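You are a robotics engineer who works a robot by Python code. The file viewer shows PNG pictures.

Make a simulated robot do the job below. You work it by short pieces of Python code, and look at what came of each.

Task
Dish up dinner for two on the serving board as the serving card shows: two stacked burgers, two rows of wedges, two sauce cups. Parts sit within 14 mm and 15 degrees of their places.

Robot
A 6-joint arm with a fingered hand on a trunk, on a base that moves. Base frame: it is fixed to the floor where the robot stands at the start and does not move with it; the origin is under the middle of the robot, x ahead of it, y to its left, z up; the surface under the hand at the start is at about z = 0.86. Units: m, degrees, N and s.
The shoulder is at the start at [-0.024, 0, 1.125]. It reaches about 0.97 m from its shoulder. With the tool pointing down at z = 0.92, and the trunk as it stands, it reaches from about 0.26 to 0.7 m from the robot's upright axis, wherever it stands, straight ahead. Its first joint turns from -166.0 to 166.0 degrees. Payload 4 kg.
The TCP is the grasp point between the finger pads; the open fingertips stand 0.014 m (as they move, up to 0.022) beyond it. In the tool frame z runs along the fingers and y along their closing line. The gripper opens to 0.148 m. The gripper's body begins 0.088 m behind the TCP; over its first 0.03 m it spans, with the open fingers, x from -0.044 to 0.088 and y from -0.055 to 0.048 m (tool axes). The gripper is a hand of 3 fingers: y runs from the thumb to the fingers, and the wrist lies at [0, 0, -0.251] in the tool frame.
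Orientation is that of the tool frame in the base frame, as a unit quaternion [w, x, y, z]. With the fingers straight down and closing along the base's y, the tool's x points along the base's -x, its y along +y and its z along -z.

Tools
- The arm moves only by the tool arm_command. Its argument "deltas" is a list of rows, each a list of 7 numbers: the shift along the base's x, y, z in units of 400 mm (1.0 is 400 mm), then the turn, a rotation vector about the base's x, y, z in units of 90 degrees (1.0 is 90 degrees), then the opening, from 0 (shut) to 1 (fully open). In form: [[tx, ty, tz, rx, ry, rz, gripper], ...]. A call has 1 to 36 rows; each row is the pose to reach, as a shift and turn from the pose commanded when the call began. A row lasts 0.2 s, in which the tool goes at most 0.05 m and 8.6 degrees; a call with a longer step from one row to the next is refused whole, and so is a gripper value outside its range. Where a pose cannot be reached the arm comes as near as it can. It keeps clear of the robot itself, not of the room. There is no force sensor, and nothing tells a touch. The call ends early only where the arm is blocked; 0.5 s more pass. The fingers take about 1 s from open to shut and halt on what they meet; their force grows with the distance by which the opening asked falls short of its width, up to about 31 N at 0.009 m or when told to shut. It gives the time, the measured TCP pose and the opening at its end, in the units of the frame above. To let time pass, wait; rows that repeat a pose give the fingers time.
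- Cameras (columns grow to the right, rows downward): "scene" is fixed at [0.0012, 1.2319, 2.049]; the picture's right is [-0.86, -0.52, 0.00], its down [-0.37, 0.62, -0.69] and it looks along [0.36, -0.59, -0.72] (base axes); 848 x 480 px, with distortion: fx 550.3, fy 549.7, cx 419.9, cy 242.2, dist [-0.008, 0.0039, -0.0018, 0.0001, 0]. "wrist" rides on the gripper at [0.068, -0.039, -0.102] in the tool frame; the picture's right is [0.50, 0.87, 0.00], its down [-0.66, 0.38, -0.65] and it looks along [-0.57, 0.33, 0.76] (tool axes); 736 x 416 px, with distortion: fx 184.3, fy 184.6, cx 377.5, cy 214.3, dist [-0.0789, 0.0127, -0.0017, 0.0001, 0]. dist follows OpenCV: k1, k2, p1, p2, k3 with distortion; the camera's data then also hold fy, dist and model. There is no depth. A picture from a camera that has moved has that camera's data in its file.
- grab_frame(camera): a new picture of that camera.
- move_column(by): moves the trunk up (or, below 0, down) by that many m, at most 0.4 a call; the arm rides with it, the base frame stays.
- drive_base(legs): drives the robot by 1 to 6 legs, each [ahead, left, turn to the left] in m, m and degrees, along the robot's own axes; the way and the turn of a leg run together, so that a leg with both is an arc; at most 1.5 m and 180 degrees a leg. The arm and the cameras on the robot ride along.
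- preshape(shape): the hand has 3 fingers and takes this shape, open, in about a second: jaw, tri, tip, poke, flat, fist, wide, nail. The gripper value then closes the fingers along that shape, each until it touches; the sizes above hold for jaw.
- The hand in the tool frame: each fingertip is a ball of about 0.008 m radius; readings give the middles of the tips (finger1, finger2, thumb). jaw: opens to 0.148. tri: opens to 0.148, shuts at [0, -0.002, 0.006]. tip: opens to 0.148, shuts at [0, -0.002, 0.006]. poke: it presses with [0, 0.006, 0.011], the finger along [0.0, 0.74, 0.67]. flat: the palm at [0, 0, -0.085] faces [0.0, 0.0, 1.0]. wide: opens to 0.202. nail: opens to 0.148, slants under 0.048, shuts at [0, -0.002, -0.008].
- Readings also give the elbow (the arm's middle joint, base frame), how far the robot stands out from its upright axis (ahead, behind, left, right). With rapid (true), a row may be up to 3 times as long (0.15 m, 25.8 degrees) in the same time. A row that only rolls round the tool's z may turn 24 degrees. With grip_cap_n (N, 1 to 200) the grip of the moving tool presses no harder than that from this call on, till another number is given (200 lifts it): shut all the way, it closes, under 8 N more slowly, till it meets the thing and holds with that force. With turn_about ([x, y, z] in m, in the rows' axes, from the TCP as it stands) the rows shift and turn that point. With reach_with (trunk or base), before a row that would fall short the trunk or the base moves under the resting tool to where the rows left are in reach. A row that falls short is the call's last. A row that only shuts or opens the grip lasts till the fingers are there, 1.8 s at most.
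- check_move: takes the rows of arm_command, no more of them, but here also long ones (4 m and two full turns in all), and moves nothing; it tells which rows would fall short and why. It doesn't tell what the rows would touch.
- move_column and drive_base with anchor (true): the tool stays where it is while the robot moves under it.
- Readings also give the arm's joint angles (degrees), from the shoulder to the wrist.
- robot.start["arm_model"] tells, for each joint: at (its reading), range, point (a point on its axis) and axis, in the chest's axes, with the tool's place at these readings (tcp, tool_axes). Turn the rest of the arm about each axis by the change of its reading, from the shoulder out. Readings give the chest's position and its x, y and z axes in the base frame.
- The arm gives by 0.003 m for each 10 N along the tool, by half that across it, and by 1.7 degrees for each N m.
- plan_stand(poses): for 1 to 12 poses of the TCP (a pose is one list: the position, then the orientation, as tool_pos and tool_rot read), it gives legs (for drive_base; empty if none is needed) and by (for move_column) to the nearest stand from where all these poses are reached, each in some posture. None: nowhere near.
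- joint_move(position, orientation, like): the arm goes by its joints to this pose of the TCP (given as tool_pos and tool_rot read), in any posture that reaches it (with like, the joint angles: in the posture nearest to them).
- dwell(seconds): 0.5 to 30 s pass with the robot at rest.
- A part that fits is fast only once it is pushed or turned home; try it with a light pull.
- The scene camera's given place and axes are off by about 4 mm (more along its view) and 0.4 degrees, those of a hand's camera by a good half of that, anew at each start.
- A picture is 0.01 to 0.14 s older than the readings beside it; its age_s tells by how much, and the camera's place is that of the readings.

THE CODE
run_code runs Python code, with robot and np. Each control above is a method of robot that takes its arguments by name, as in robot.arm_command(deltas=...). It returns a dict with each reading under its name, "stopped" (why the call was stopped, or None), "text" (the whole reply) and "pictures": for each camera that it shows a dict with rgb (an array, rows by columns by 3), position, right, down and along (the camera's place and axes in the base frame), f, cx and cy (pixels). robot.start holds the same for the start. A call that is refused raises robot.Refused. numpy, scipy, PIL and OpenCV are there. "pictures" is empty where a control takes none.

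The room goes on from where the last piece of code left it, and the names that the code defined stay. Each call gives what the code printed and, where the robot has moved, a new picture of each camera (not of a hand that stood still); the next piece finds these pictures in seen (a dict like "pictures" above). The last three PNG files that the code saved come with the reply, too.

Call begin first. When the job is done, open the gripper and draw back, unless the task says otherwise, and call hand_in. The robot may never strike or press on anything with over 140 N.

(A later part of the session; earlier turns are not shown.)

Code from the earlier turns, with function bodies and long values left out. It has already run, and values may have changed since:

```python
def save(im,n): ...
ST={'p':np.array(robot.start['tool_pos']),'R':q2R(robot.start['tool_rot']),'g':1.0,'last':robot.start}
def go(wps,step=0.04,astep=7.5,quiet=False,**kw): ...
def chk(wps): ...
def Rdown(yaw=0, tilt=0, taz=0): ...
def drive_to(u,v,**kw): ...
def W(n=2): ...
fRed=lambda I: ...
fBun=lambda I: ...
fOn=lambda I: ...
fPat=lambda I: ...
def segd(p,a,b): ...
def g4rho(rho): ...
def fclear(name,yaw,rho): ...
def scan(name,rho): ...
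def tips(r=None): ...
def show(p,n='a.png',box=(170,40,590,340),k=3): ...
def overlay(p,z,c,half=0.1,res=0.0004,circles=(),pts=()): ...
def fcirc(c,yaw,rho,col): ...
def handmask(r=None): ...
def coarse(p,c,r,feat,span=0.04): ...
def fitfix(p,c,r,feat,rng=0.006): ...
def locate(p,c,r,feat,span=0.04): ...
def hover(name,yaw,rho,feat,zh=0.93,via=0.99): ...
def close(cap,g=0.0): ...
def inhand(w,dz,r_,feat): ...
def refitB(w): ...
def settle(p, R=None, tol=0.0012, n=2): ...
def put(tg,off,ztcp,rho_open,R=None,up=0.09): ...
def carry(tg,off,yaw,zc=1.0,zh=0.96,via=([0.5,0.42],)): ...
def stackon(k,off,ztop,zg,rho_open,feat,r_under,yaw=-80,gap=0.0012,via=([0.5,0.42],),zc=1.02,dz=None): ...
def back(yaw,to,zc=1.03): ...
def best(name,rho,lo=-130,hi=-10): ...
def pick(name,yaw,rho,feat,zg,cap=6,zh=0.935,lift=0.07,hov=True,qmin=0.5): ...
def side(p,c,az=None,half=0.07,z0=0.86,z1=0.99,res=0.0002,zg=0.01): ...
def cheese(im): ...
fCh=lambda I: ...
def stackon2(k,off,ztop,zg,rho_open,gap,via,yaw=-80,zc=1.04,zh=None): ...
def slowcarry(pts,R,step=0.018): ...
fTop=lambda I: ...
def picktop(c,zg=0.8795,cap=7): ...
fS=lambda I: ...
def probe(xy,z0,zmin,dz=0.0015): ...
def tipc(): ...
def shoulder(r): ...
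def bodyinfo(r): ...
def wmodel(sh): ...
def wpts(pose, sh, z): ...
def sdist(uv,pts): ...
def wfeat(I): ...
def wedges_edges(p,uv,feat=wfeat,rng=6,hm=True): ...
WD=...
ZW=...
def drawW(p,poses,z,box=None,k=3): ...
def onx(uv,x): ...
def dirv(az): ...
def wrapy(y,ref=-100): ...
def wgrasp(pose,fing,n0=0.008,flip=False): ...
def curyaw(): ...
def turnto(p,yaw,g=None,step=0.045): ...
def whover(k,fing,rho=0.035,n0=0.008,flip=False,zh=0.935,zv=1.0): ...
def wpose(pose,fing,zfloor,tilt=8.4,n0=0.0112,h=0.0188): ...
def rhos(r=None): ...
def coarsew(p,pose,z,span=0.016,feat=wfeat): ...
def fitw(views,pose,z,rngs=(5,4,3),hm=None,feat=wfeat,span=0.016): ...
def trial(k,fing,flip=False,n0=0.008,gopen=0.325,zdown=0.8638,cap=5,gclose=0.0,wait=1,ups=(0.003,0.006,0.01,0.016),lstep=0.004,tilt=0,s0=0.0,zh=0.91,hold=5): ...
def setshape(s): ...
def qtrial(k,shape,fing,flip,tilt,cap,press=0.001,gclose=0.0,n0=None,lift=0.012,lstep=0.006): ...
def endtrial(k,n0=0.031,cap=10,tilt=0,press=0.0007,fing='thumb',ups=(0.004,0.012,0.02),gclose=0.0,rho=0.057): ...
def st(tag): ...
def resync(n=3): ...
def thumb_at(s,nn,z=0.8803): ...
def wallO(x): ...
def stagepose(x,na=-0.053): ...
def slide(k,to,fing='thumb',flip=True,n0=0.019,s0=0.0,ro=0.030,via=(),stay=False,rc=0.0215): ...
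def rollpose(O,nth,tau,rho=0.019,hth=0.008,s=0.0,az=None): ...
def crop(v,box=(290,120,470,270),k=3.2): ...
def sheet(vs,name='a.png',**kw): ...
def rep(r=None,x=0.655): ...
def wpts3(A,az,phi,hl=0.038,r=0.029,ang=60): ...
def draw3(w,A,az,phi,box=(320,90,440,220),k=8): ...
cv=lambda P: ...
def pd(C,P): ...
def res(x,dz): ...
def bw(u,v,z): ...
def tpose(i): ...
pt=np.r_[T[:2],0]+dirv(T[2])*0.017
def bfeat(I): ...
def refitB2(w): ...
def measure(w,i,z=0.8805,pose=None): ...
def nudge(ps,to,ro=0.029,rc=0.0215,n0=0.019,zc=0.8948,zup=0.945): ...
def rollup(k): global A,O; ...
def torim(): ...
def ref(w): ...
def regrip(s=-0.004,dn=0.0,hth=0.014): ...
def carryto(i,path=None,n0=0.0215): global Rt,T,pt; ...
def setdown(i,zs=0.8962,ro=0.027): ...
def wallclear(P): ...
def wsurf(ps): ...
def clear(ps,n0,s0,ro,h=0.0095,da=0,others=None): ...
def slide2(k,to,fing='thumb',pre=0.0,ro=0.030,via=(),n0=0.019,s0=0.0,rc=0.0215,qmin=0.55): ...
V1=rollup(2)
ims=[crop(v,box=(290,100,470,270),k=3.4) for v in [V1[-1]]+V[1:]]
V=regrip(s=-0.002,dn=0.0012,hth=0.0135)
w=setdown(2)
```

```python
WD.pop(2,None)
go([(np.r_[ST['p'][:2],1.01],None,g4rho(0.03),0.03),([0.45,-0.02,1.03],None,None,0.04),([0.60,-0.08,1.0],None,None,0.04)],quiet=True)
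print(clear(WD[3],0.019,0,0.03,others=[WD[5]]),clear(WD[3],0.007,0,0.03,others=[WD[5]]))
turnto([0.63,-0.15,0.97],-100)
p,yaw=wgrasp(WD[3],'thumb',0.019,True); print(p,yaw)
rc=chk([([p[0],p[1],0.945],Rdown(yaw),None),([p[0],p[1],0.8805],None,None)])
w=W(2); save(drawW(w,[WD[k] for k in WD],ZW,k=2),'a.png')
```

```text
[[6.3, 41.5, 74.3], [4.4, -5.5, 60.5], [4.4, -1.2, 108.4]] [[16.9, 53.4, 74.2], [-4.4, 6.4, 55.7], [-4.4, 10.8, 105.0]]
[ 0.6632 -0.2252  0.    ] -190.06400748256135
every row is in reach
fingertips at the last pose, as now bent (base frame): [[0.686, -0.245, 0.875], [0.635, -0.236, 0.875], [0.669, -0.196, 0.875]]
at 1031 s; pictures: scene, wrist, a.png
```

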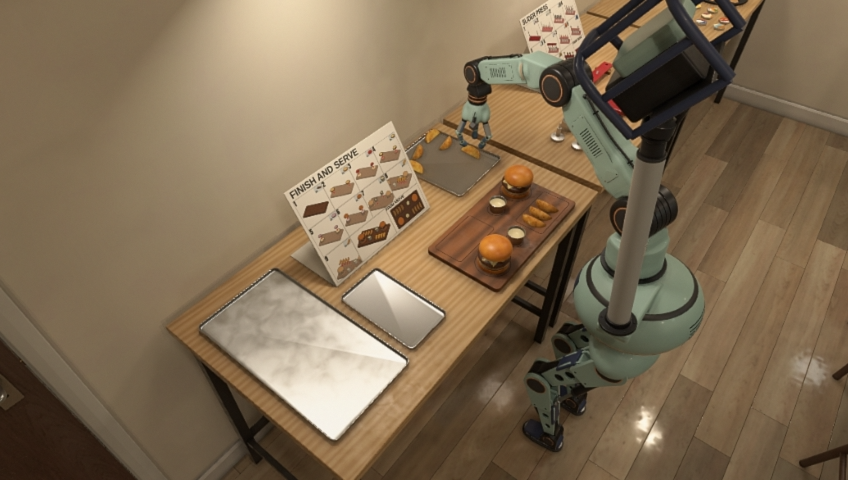

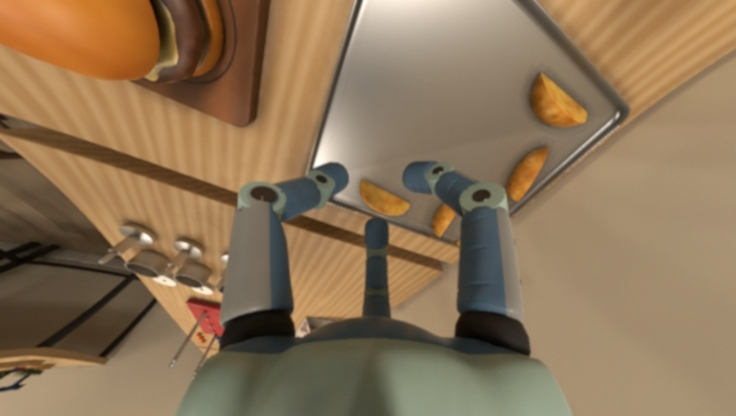

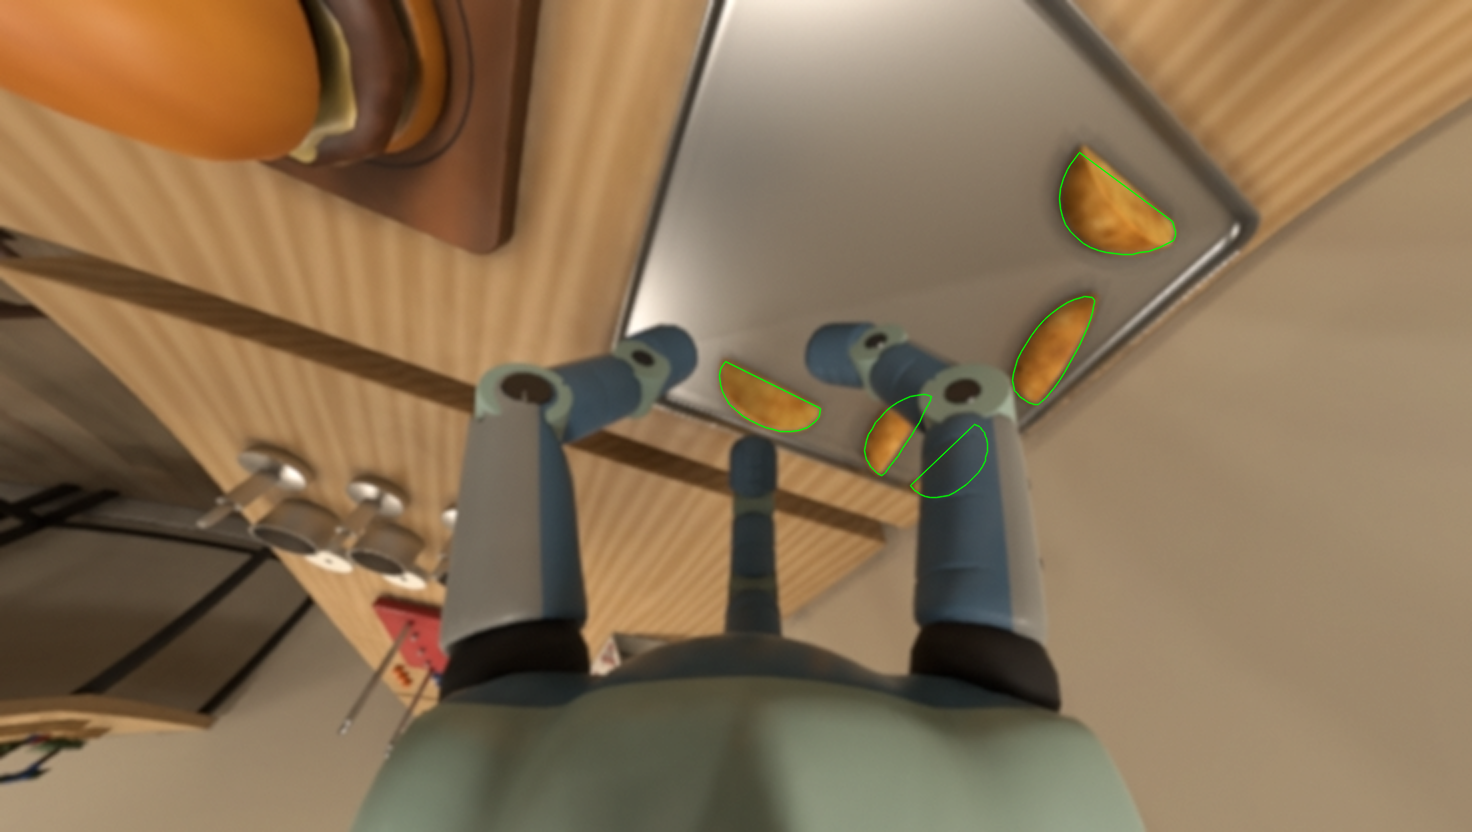

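```python
def viac(x,y,az): return np.r_[np.array([x,y])-0.019*dirv(az)[:2],az]
slide2(3,stagepose(0.655,-0.056),'thumb',pre=0.012,via=[viac(0.666,-0.18,-90),viac(0.666,-0.13,-10),viac(0.66,-0.07,70)])
```

```text
at [   0.6657   -0.2035 -100.6081] 0.82
rho [22.1 22.3 21.9] n [-229.9 -225.  -194.9] s [42.4  3.9 26.9] h [9.5 8.5 9.7] cmd -215.8 [ 0.6644 -0.2104  0.8805]
now [ 0.649  -0.0526 89.6637] 0.8
at 1051 s; pictures: scene, wrist, a.png
```

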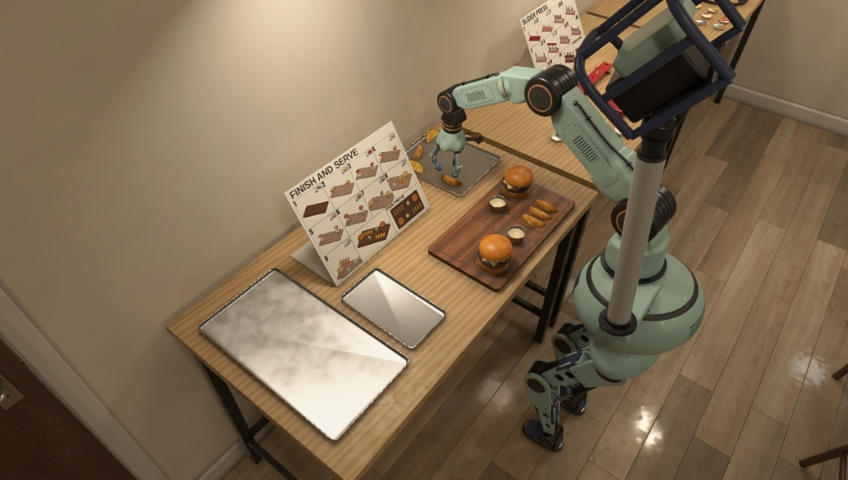

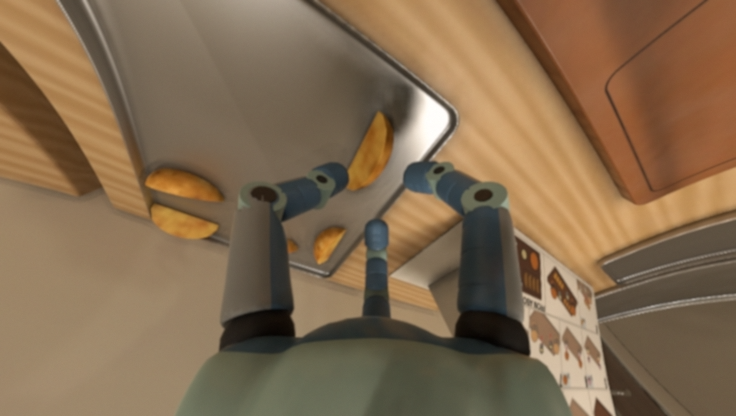

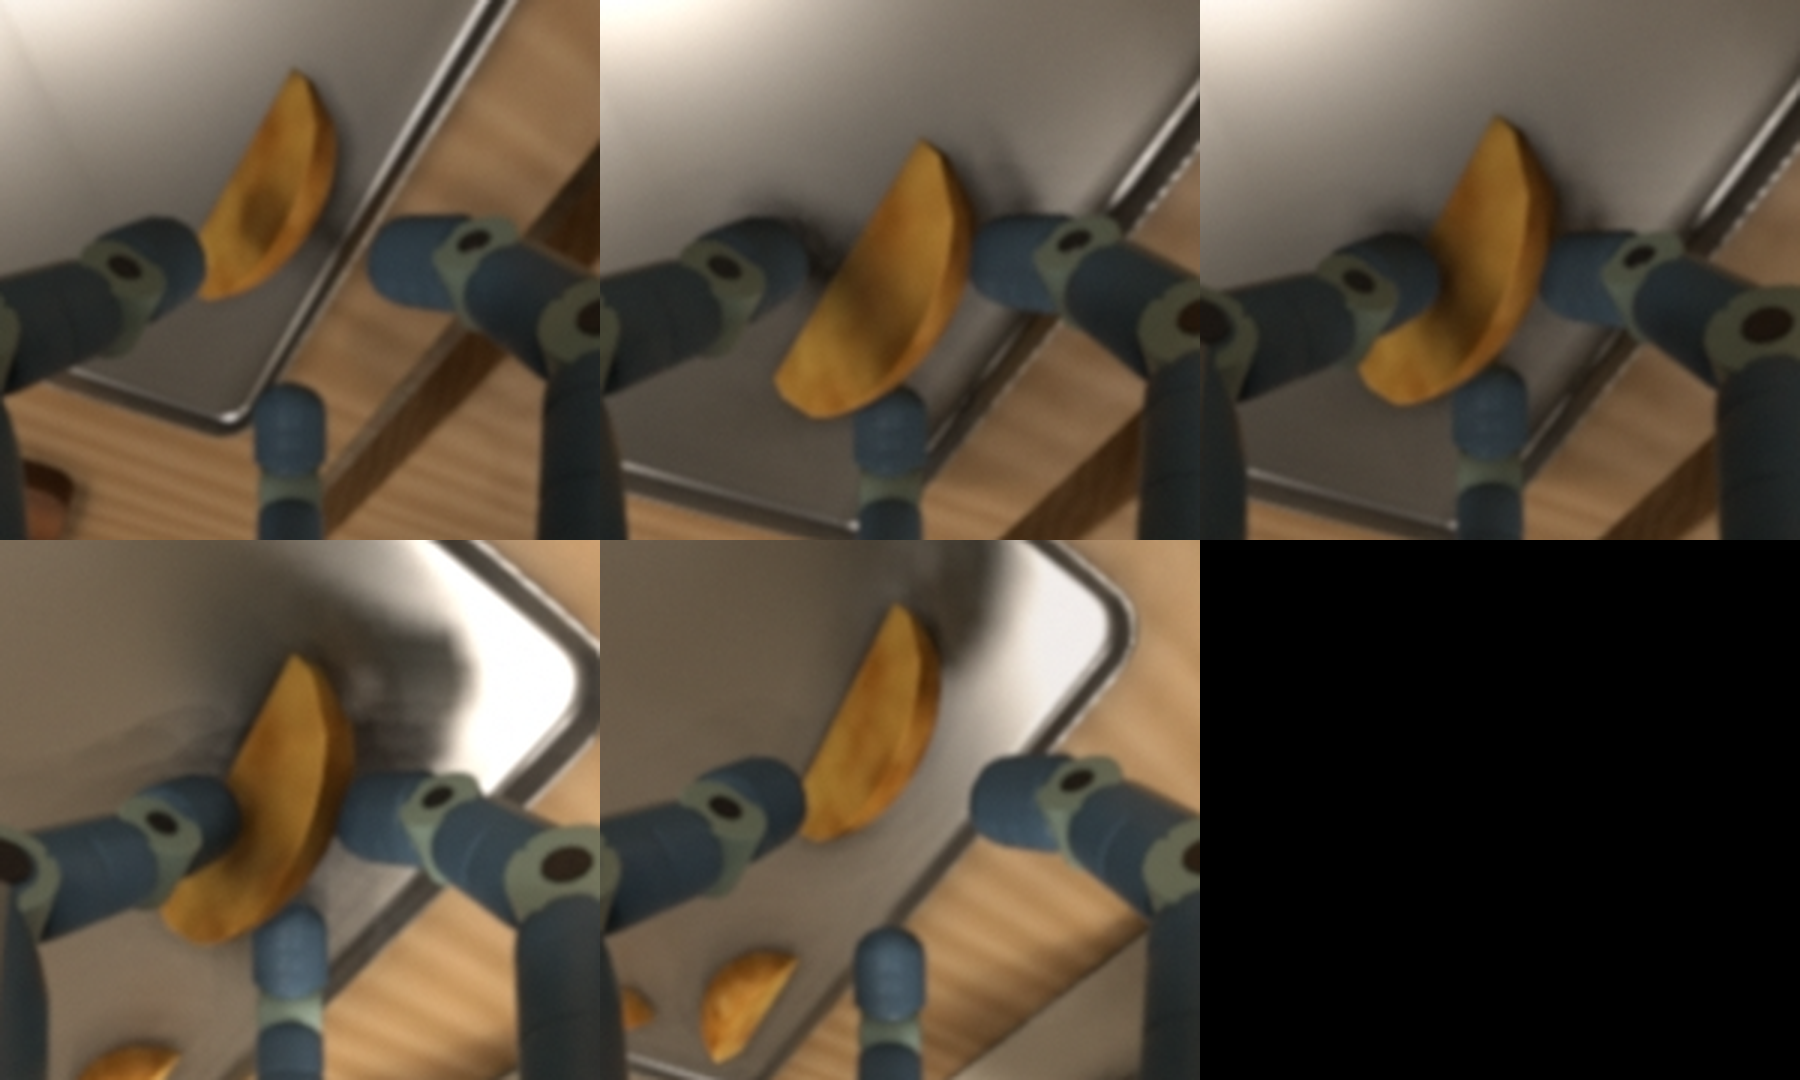

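```python
def lean(k):
    V1=rollup(k); assert rhos().mean()>0.0175
    V=torim(); ims=[crop(v,box=(290,100,470,270),k=3.4) for v in [V1[-1]]+V[1:]]
    save(np.vstack([np.hstack(ims[:3]),np.hstack(ims[3:]+[ref(V[-1])])]),'a.png')
lean(3)
```

```text
at [ 0.6507 -0.0522 89.0093] 0.8
s -0.00027508268331164057 na -0.058929359507661476
rho [20.6 20.8 19.8] n [-32.3 -31.8 -62.6] s [-17.4  18.    0.4] h [11.2 10.  11.1] cmd -40.9 [ 0.6519 -0.0343  0.8795]
rho [19.6 20.8 19.8] n [-35.6 -35.  -65.3] s [-16.1  18.1  -0.1] h [15.5 15.2  9.4] cmd -44.3 [ 0.6517 -0.0376  0.8822]
rho [19.6 20.8 19.3] n [-37.4 -36.7 -65.4] s [-16.5  17.7   0.3] h [19.2 19.   9.1] cmd -48.1 [ 0.6515 -0.0414  0.8846]
rho [19.6 20.8 17.9] n [-41.4 -41.  -66.1] s [-14.8  19.3   2.3] h [24.9 24.8 10.5] cmd -52.0 [ 0.6512 -0.0453  0.8867]
rho [19.6 20.8 17.9] n [-21.8 -21.4 -45.6] s [-16.7  17.4   0.4] h [25.5 25.3  9.5] cmd -33.6 [ 0.6524 -0.0269  0.8876]
rho [19.6 20.8 17.9] n [ -7.7  -7.2 -31.5] s [-16.4  17.7   0.6] h [24.6 24.4  8.6] cmd -17.6 [ 0.6535 -0.011   0.8876]
rho [19.7 20.3 19. ] n [  1.    1.4 -23.1] s [-16.3  18.5   0.9] h [23.7 24.   8.3] cmd -8.5 [ 0.6541 -0.0019  0.8869]
rho [23.3 23.6 21.9] n [  2.8   2.7 -25.9] s [-19.1  22.1   1.7] h [23.2 23.3  6.6] cmd -8.5 [ 0.6541 -0.0019  0.8869]
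rho [30.8 30.6 31.3] n [ 13.3  12.6 -32.9] s [-26.1  28.    1.2] h [45.5 46.5 46.7] cmd -0.0 [0.6547 0.0066 0.916 ]
at 1067 s; pictures: scene, wrist, a.png
```

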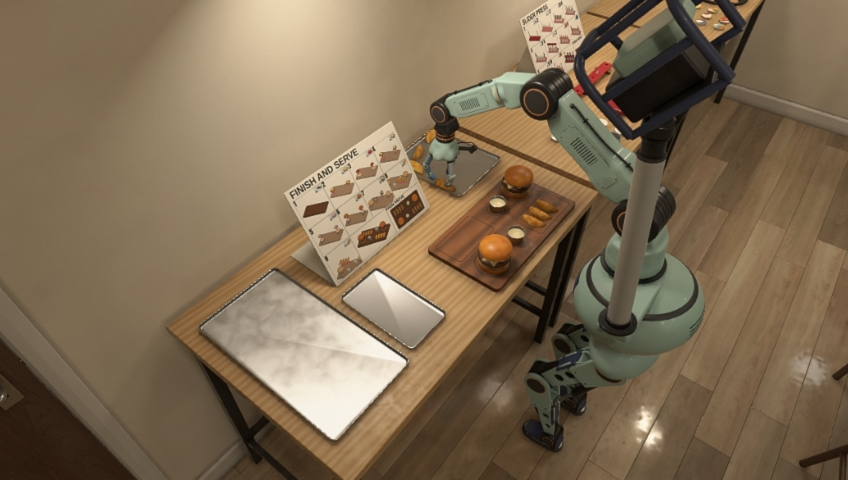

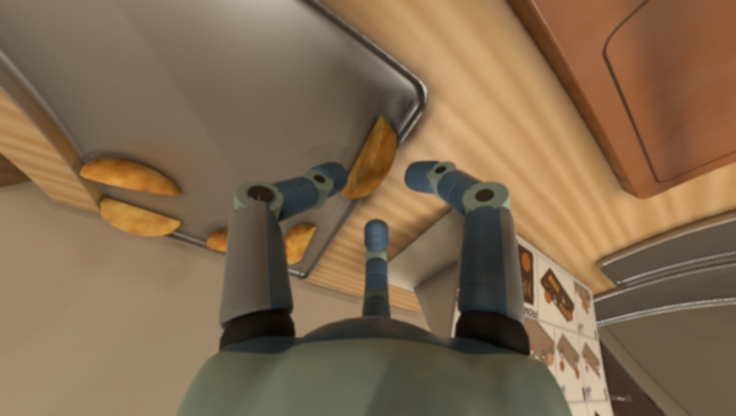

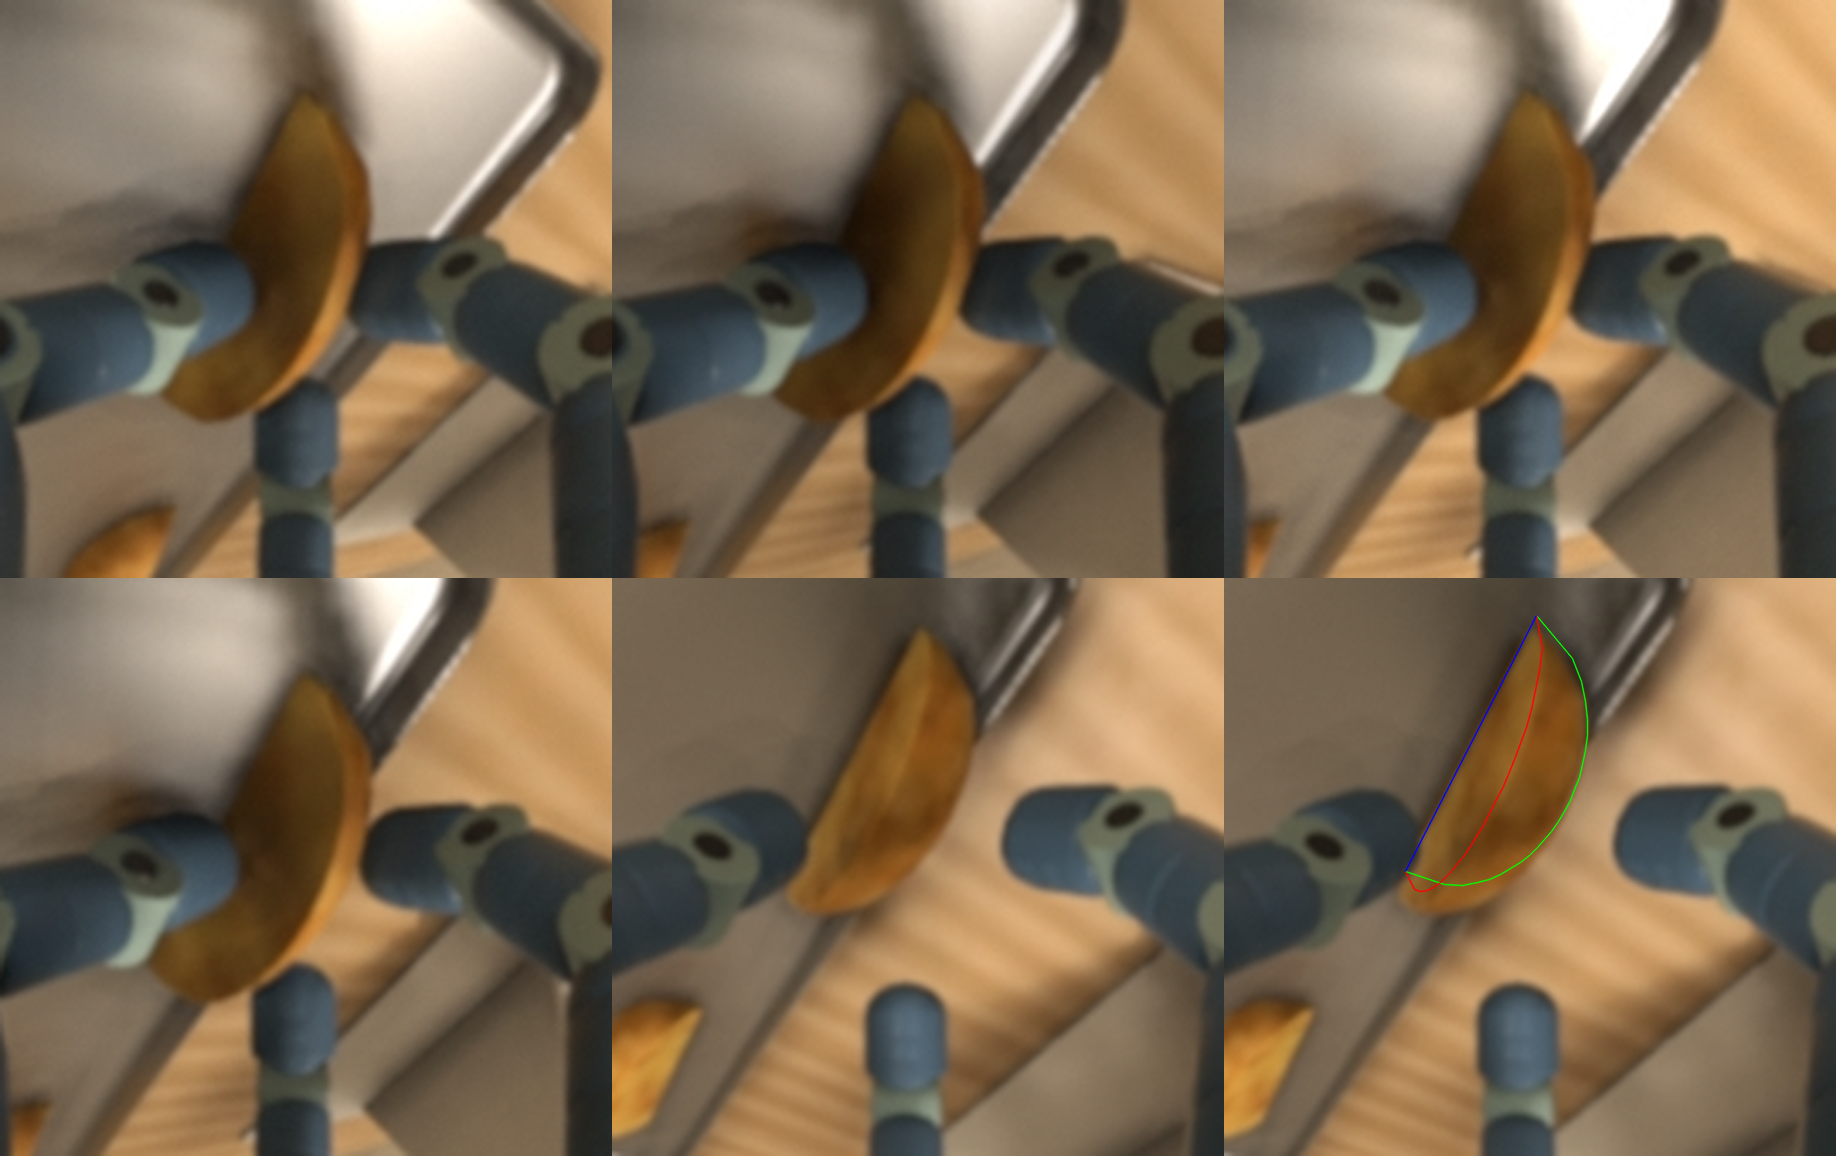

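```python
V=regrip(s=-0.001,dn=0.001,hth=0.0135); sheet(V,box=(290,100,470,270),k=3.4)
```

```text
rho [33.9 34.1 33.3] n [ 16.7  17.  -33.4] s [-30.9  28.   -1.4] h [10.9 11.2 14.1] cmd 1.3 [0.6538 0.0079 0.8828]
rho [20.6 21.1 22.4] n [ 11.1  10.9 -22.6] s [-18.9  16.3  -1.9] h [14.  14.  14.3] cmd 1.3 [0.6538 0.0079 0.8828]
rho [20.1 20.9 22.5] n [  9.8  10.  -23.5] s [-17.   17.8   0.4] h [11.5 13.1 13.1] cmd 1.3 [0.6538 0.0079 0.8828]
rho [19.5 19.6 22.5] n [  8.3   9.6 -23.5] s [-17.1  16.5   0.4] h [11.5 12.3 13.3] cmd 1.3 [0.6538 0.0079 0.8828]
rho [19.5 19.7 22.5] n [  9.2  10.  -22.6] s [-18.6  15.4  -1.1] h [17.6 18.  19.3] cmd 1.3 [0.6538 0.0079 0.8868]
rho [19.5 19.7 22.5] n [  8.9   9.7 -22.8] s [-19.2  14.8  -1.7] h [32.3 32.8 34.1] cmd 1.3 [0.6538 0.0079 0.9028]
rho [19.5 19.7 20.9] n [  9.    9.8 -21.1] s [-19.2  14.8  -2.6] h [32.4 32.9 35.4] cmd 1.3 [0.6538 0.0079 0.9028]
at 1076 s; pictures: scene, wrist, a.png
```

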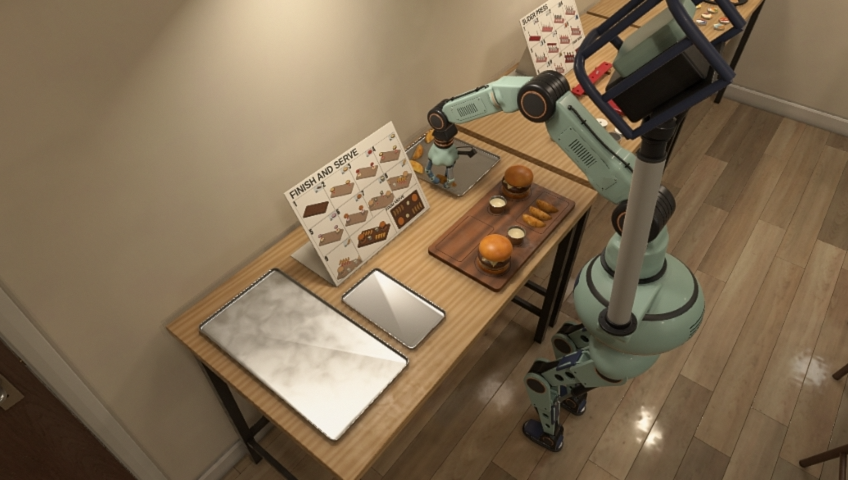

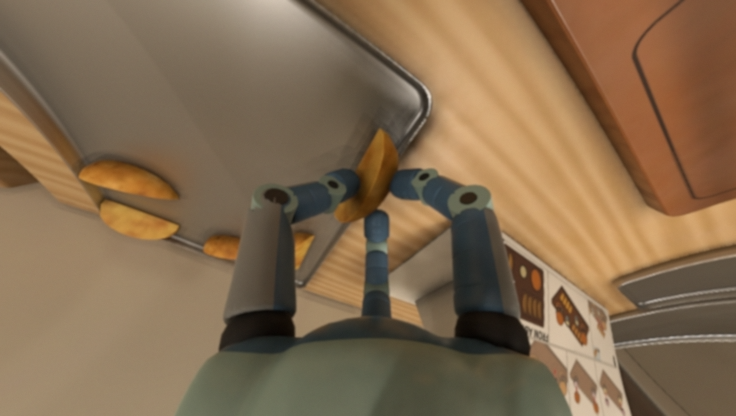

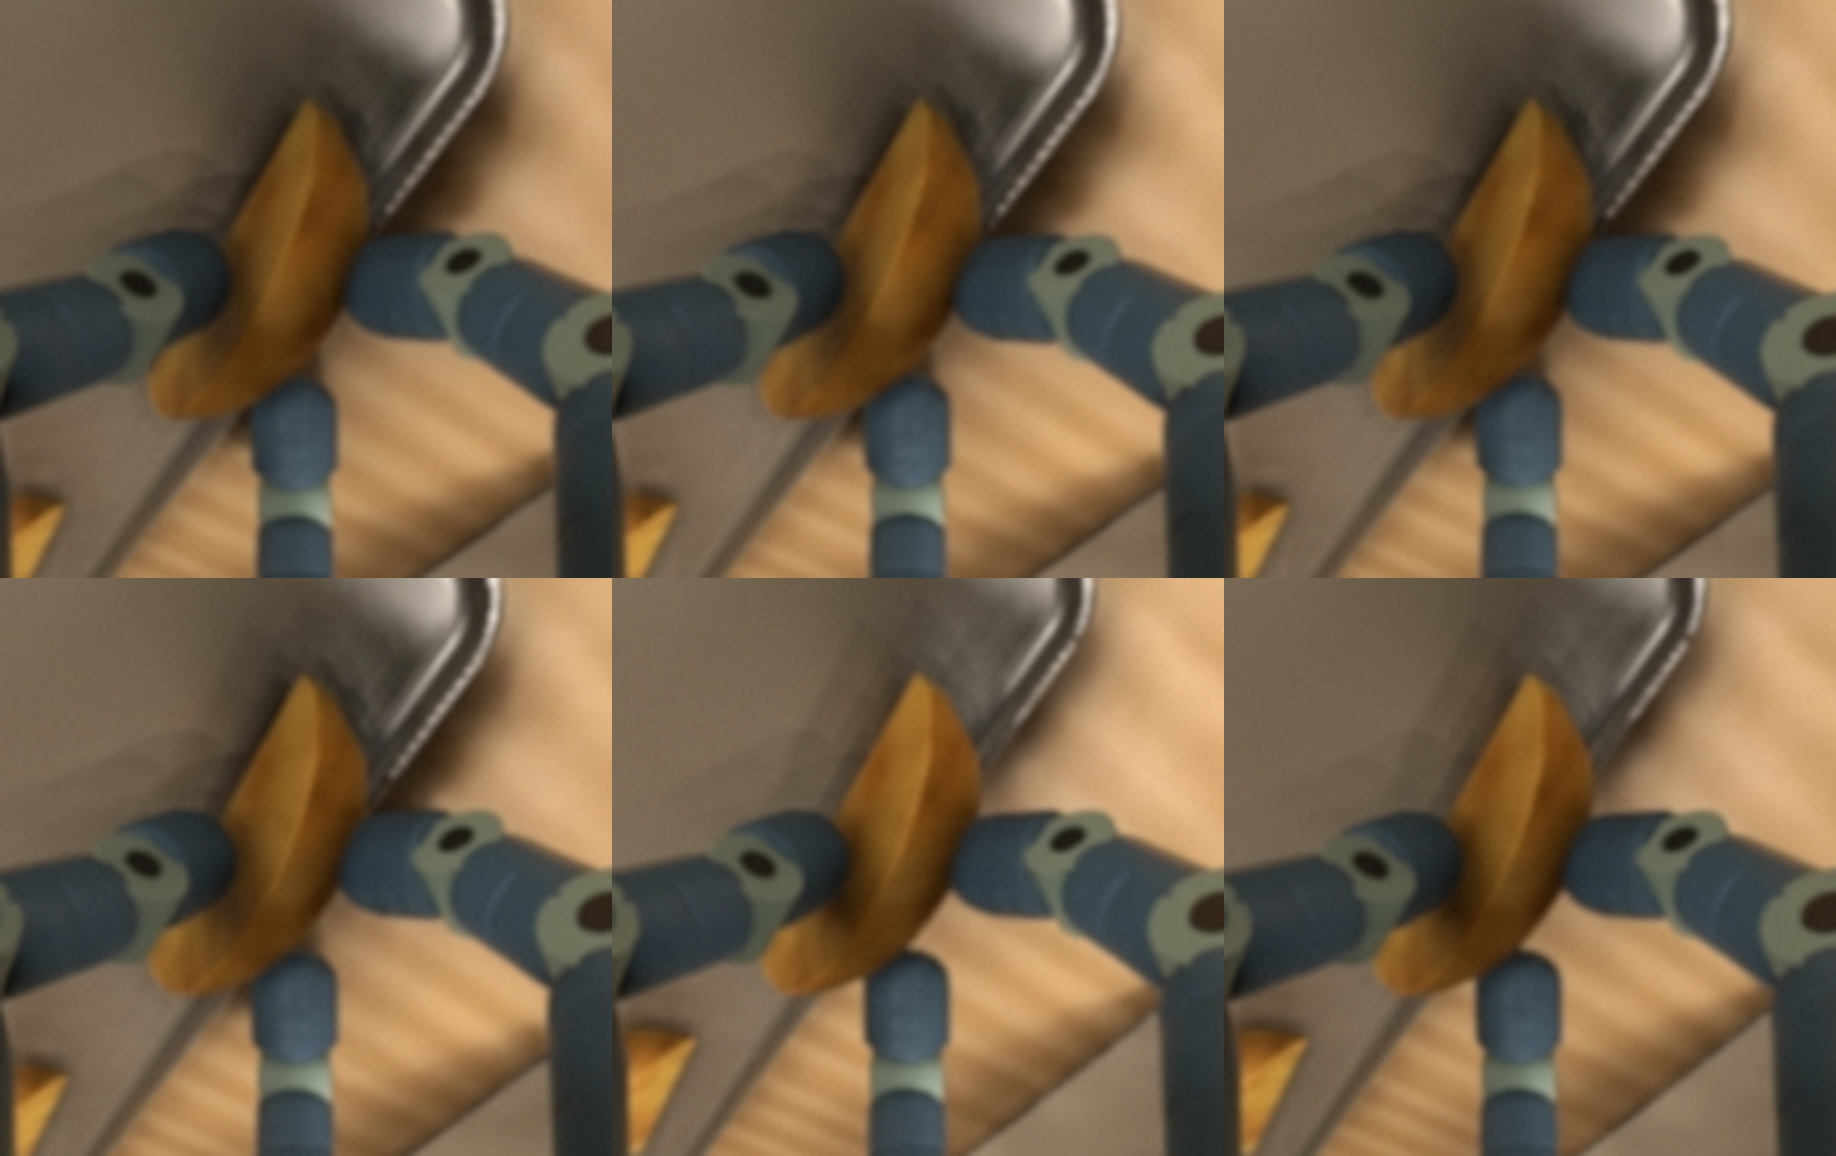

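```python
carryto(3,n0=0.0228); assert rhos().mean()>0.018
pt=pt-dirv(-6.8)*0.001
w=setdown(3); ps=measure(w,3); ps1=measure(w,2); ps1=measure(w,1)
```

```text
every row is in reach
fingertips at the last pose, as now bent (base frame): [[0.305, -0.089, 0.892], [0.338, -0.093, 0.892], [0.318, -0.121, 0.893]]
carried [0.3186, -0.1008, 0.9148] w 0.0298 -> 0.0298 j [27.7, 12.9, 0.0, 136.7, 2.3, 22.2, -119.8]
[0.0195 0.0197 0.0209]
err [-1.6 -1.4 -0.2]
[0.3193, -0.1007, 0.8964] [0.0195 0.0199 0.0209] [0.0115 0.0132 0.0144]
[0.0258 0.0258 0.0261]
slot 3 q 0.92 du,dv mm 1.0 0.7 daz 0.3 board shift [-0.2 -0.9] 54 0.35
slot 2 q 0.84 du,dv mm 0.9 3.2 daz 0.2 board shift [-0.2 -0.9] 54 0.35
slot 1 q 0.66 du,dv mm 0.7 2.4 daz 0.6 board shift [-0.2 -0.9] 54 0.35
at 1092 s; pictures: scene, wrist, a.png
```

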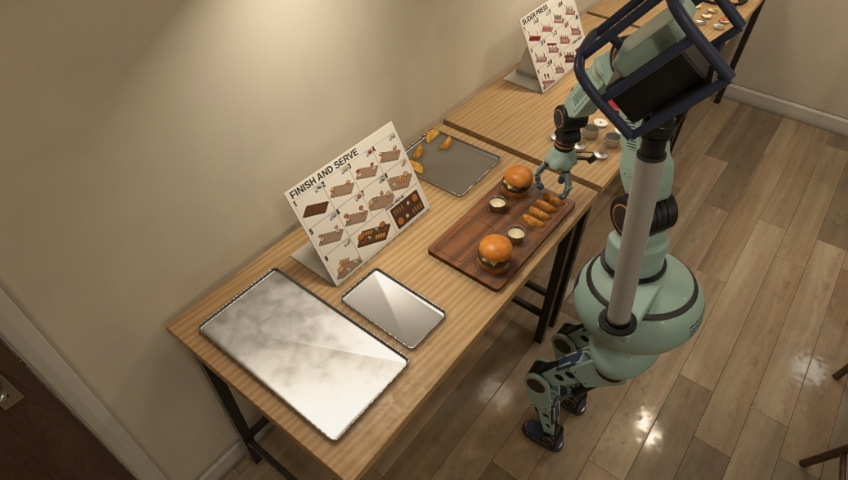

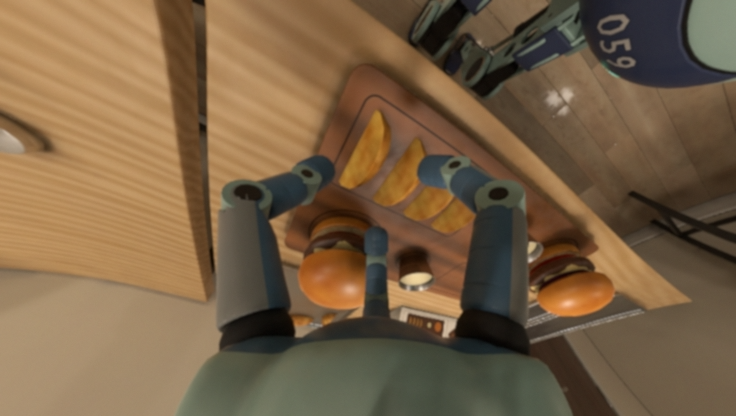

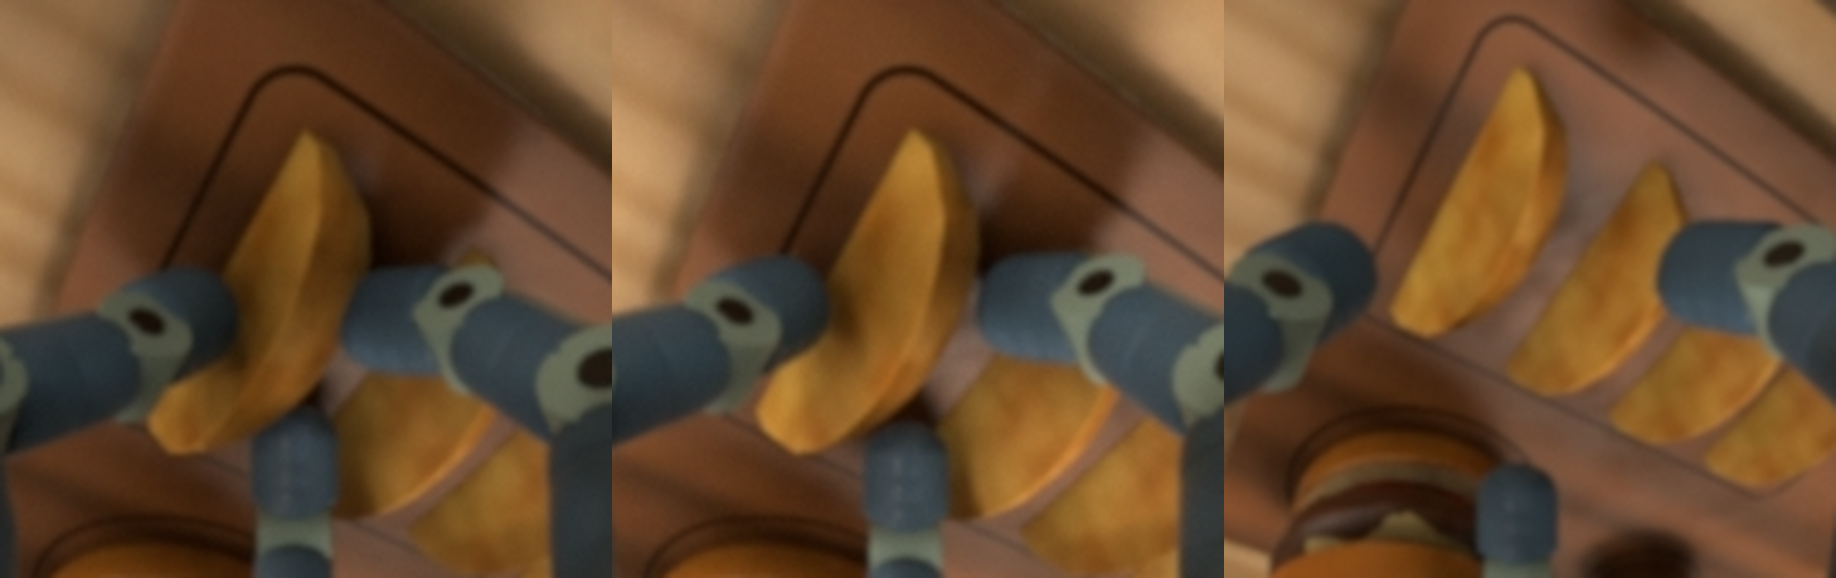

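```python
WD.pop(3,None)
go([(np.r_[ST['p'][:2],1.02],None,g4rho(0.03),0.03),([0.45,-0.02,1.04],None,None,0.04),([0.58,-0.06,1.02],None,None,0.04)],quiet=True)
r=drive_to(0.055,-0.264); print(r['text'])
turnto([0.70,-0.12,0.99],-60); resync()
w=W(2)
for k in WD:
    ps,q=fitw([w],WD[k],ZW,span=0.008,hm=True); print(k,WD[k].round(4),ps.round(4),q)
save(drawW(w,[WD[k] for k in WD],ZW,k=2),'a.png')
for k,f in ((5,'f2'),(6,'thumb'),(7,'f2')):
    p,yaw=wgrasp(WD[k],f,0.019,True); print(k,p,yaw); rc=chk([([p[0],p[1],0.945],Rdown(yaw),None),([p[0],p[1],0.8805],None,None)])
```

```text
leg [ 0.069 -0.041  0.   ] base [0.1299, 0.0457, -6.9] uv [[ 0.054 -0.267]] stopped None tool [0.6443, -0.1076, 1.019] w 0.0425 t 1095.7
time: 1095.7
tool_pos: [0.6443, -0.1076, 1.019]
tool_rot: [0.001, 0.057, 0.998, 0.004]
grip_width: 0.0425
shape: jaw
fingertips: [[0.0259, 0.0143, 0.0064], [-0.0258, 0.0154, 0.0053], [0.0001, -0.0303, 0.0062]]
joint angles: [10.2, 27.1, 0.0, 85.8, 2.0, 59.7, -101.4]
elbow: [0.3418, -0.0131, 1.4133]
trunk travel left (down, up): [-0.275, 0.041]
robot x, y, heading: [0.1299, 0.0457, -6.9]
stands out: [0.593, 0.277, 0.34, 0.26]
chest position: [0.0778, 0.0543, 1.1302]
chest axes: [[0.9843, -0.1165, -0.1323], [0.1176, 0.9931, 0.0002], [0.1314, -0.0158, 0.9912]]
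resync [0.875 1.425 1.275] [-0.0391 -0.0105  0.1904]
5 [   0.7784   -0.2139 -173.3337] [   0.7786   -0.2133 -171.2455] 0.98
6 [  0.7908  -0.0302 -90.8255] [  0.7917  -0.0273 -92.92  ] 0.52
7 [   0.836    -0.1149 -160.5968] [   0.8362   -0.1136 -161.1495] 0.9
8 [ 0.8209 -0.2243 -2.911 ] [ 0.8206 -0.2267 -2.5451] 0.4
5 [ 0.7595 -0.2161  0.    ] -23.333699445173806
every row is in reach
fingertips at the last pose, as now bent (base frame): [[0.741, -0.192, 0.874], [0.789, -0.213, 0.874], [0.747, -0.244, 0.874]]
6 [ 0.7905 -0.0492  0.    ] -180.82552858124893
every row is in reach
fingertips at the last pose, as now bent (base frame): [[0.816, -0.065, 0.874], [0.764, -0.064, 0.874], [0.791, -0.019, 0.874]]
7 [ 0.8181 -0.1212  0.    ] -10.596752525528132
would fall short: row 2, 3 (row 2: the arm is stretched; short by 0.013 m and 5.0 degrees; no clear posture reaches the last pose from here; it does with the base 0.1 m ahead and 0.0 to the left; it does with the tool turned by [-3.0, -15.0, 0.0] degrees about the base axes; with reach_with the robot looks for a place from which the rows are in reach)
fingertips at the last pose, as now bent (base frame): [[0.795, -0.102, 0.874], [0.846, -0.112, 0.874], [0.812, -0.151, 0.874]]
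at 1100 s; pictures: scene, wrist, a.png
```

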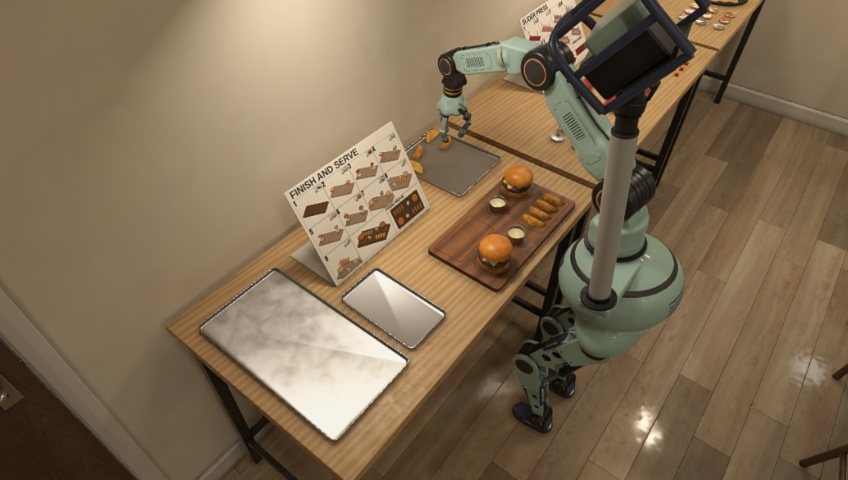

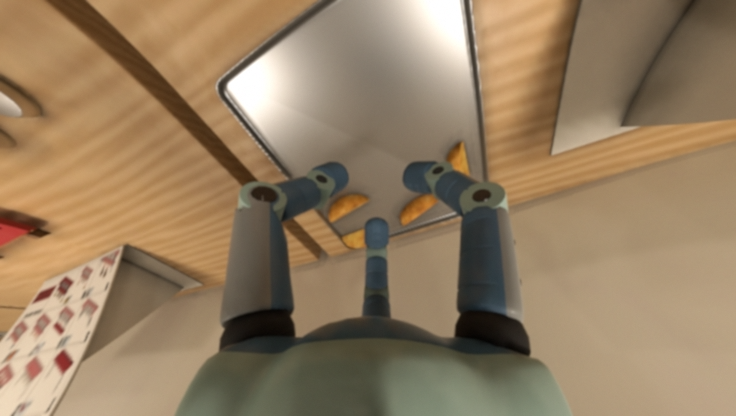

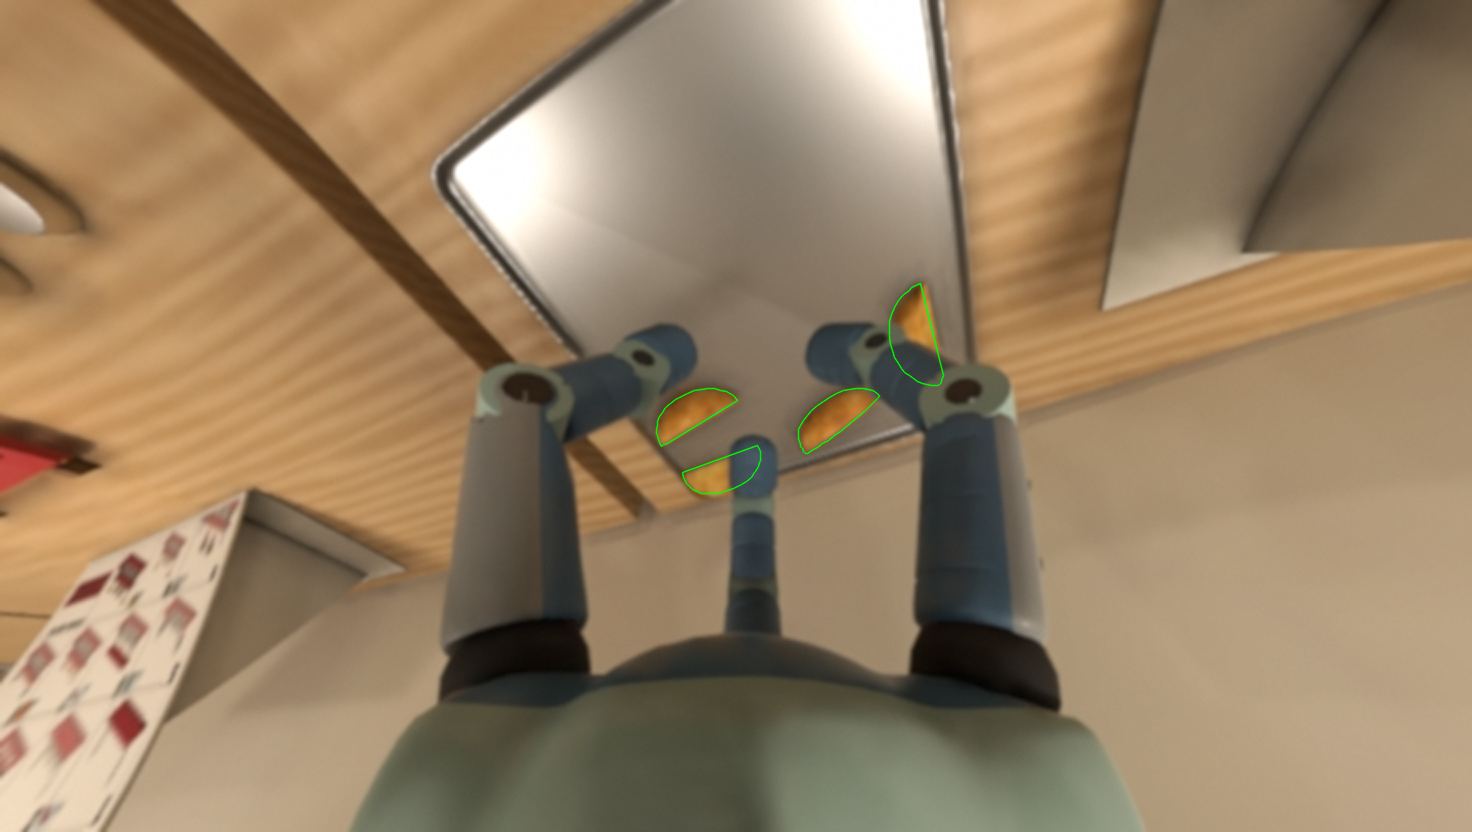

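```python
WD[5]=np.array([0.7786,-0.2135,-172])
print(clear(WD[5],0.0195,0.002,0.029,others=[WD[8],WD[7]]))
slide2(5,stagepose(0.655,-0.056),'f2',ro=0.029,s0=0.002,n0=0.0195,via=[viac(0.725,-0.19,-175),viac(0.68,-0.12,-225)])
```

```text
[[5.0, 37.9, 27.1], [3.0, 3.5, 64.4], [4.8, 52.4, 73.8]]
at [   0.7793   -0.2148 -172.4185] 0.7
rho [21.6 21.7 20.6] n [-198.1 -208.9 -233.6] s [106.3 141.8 113.8] h [8.8 9.  8.1] cmd -214.3 [ 0.7597 -0.2154  0.8805]
now [ 0.6505 -0.0487 88.6513] 0.66
at 1115 s; pictures: scene, wrist, a.png
```

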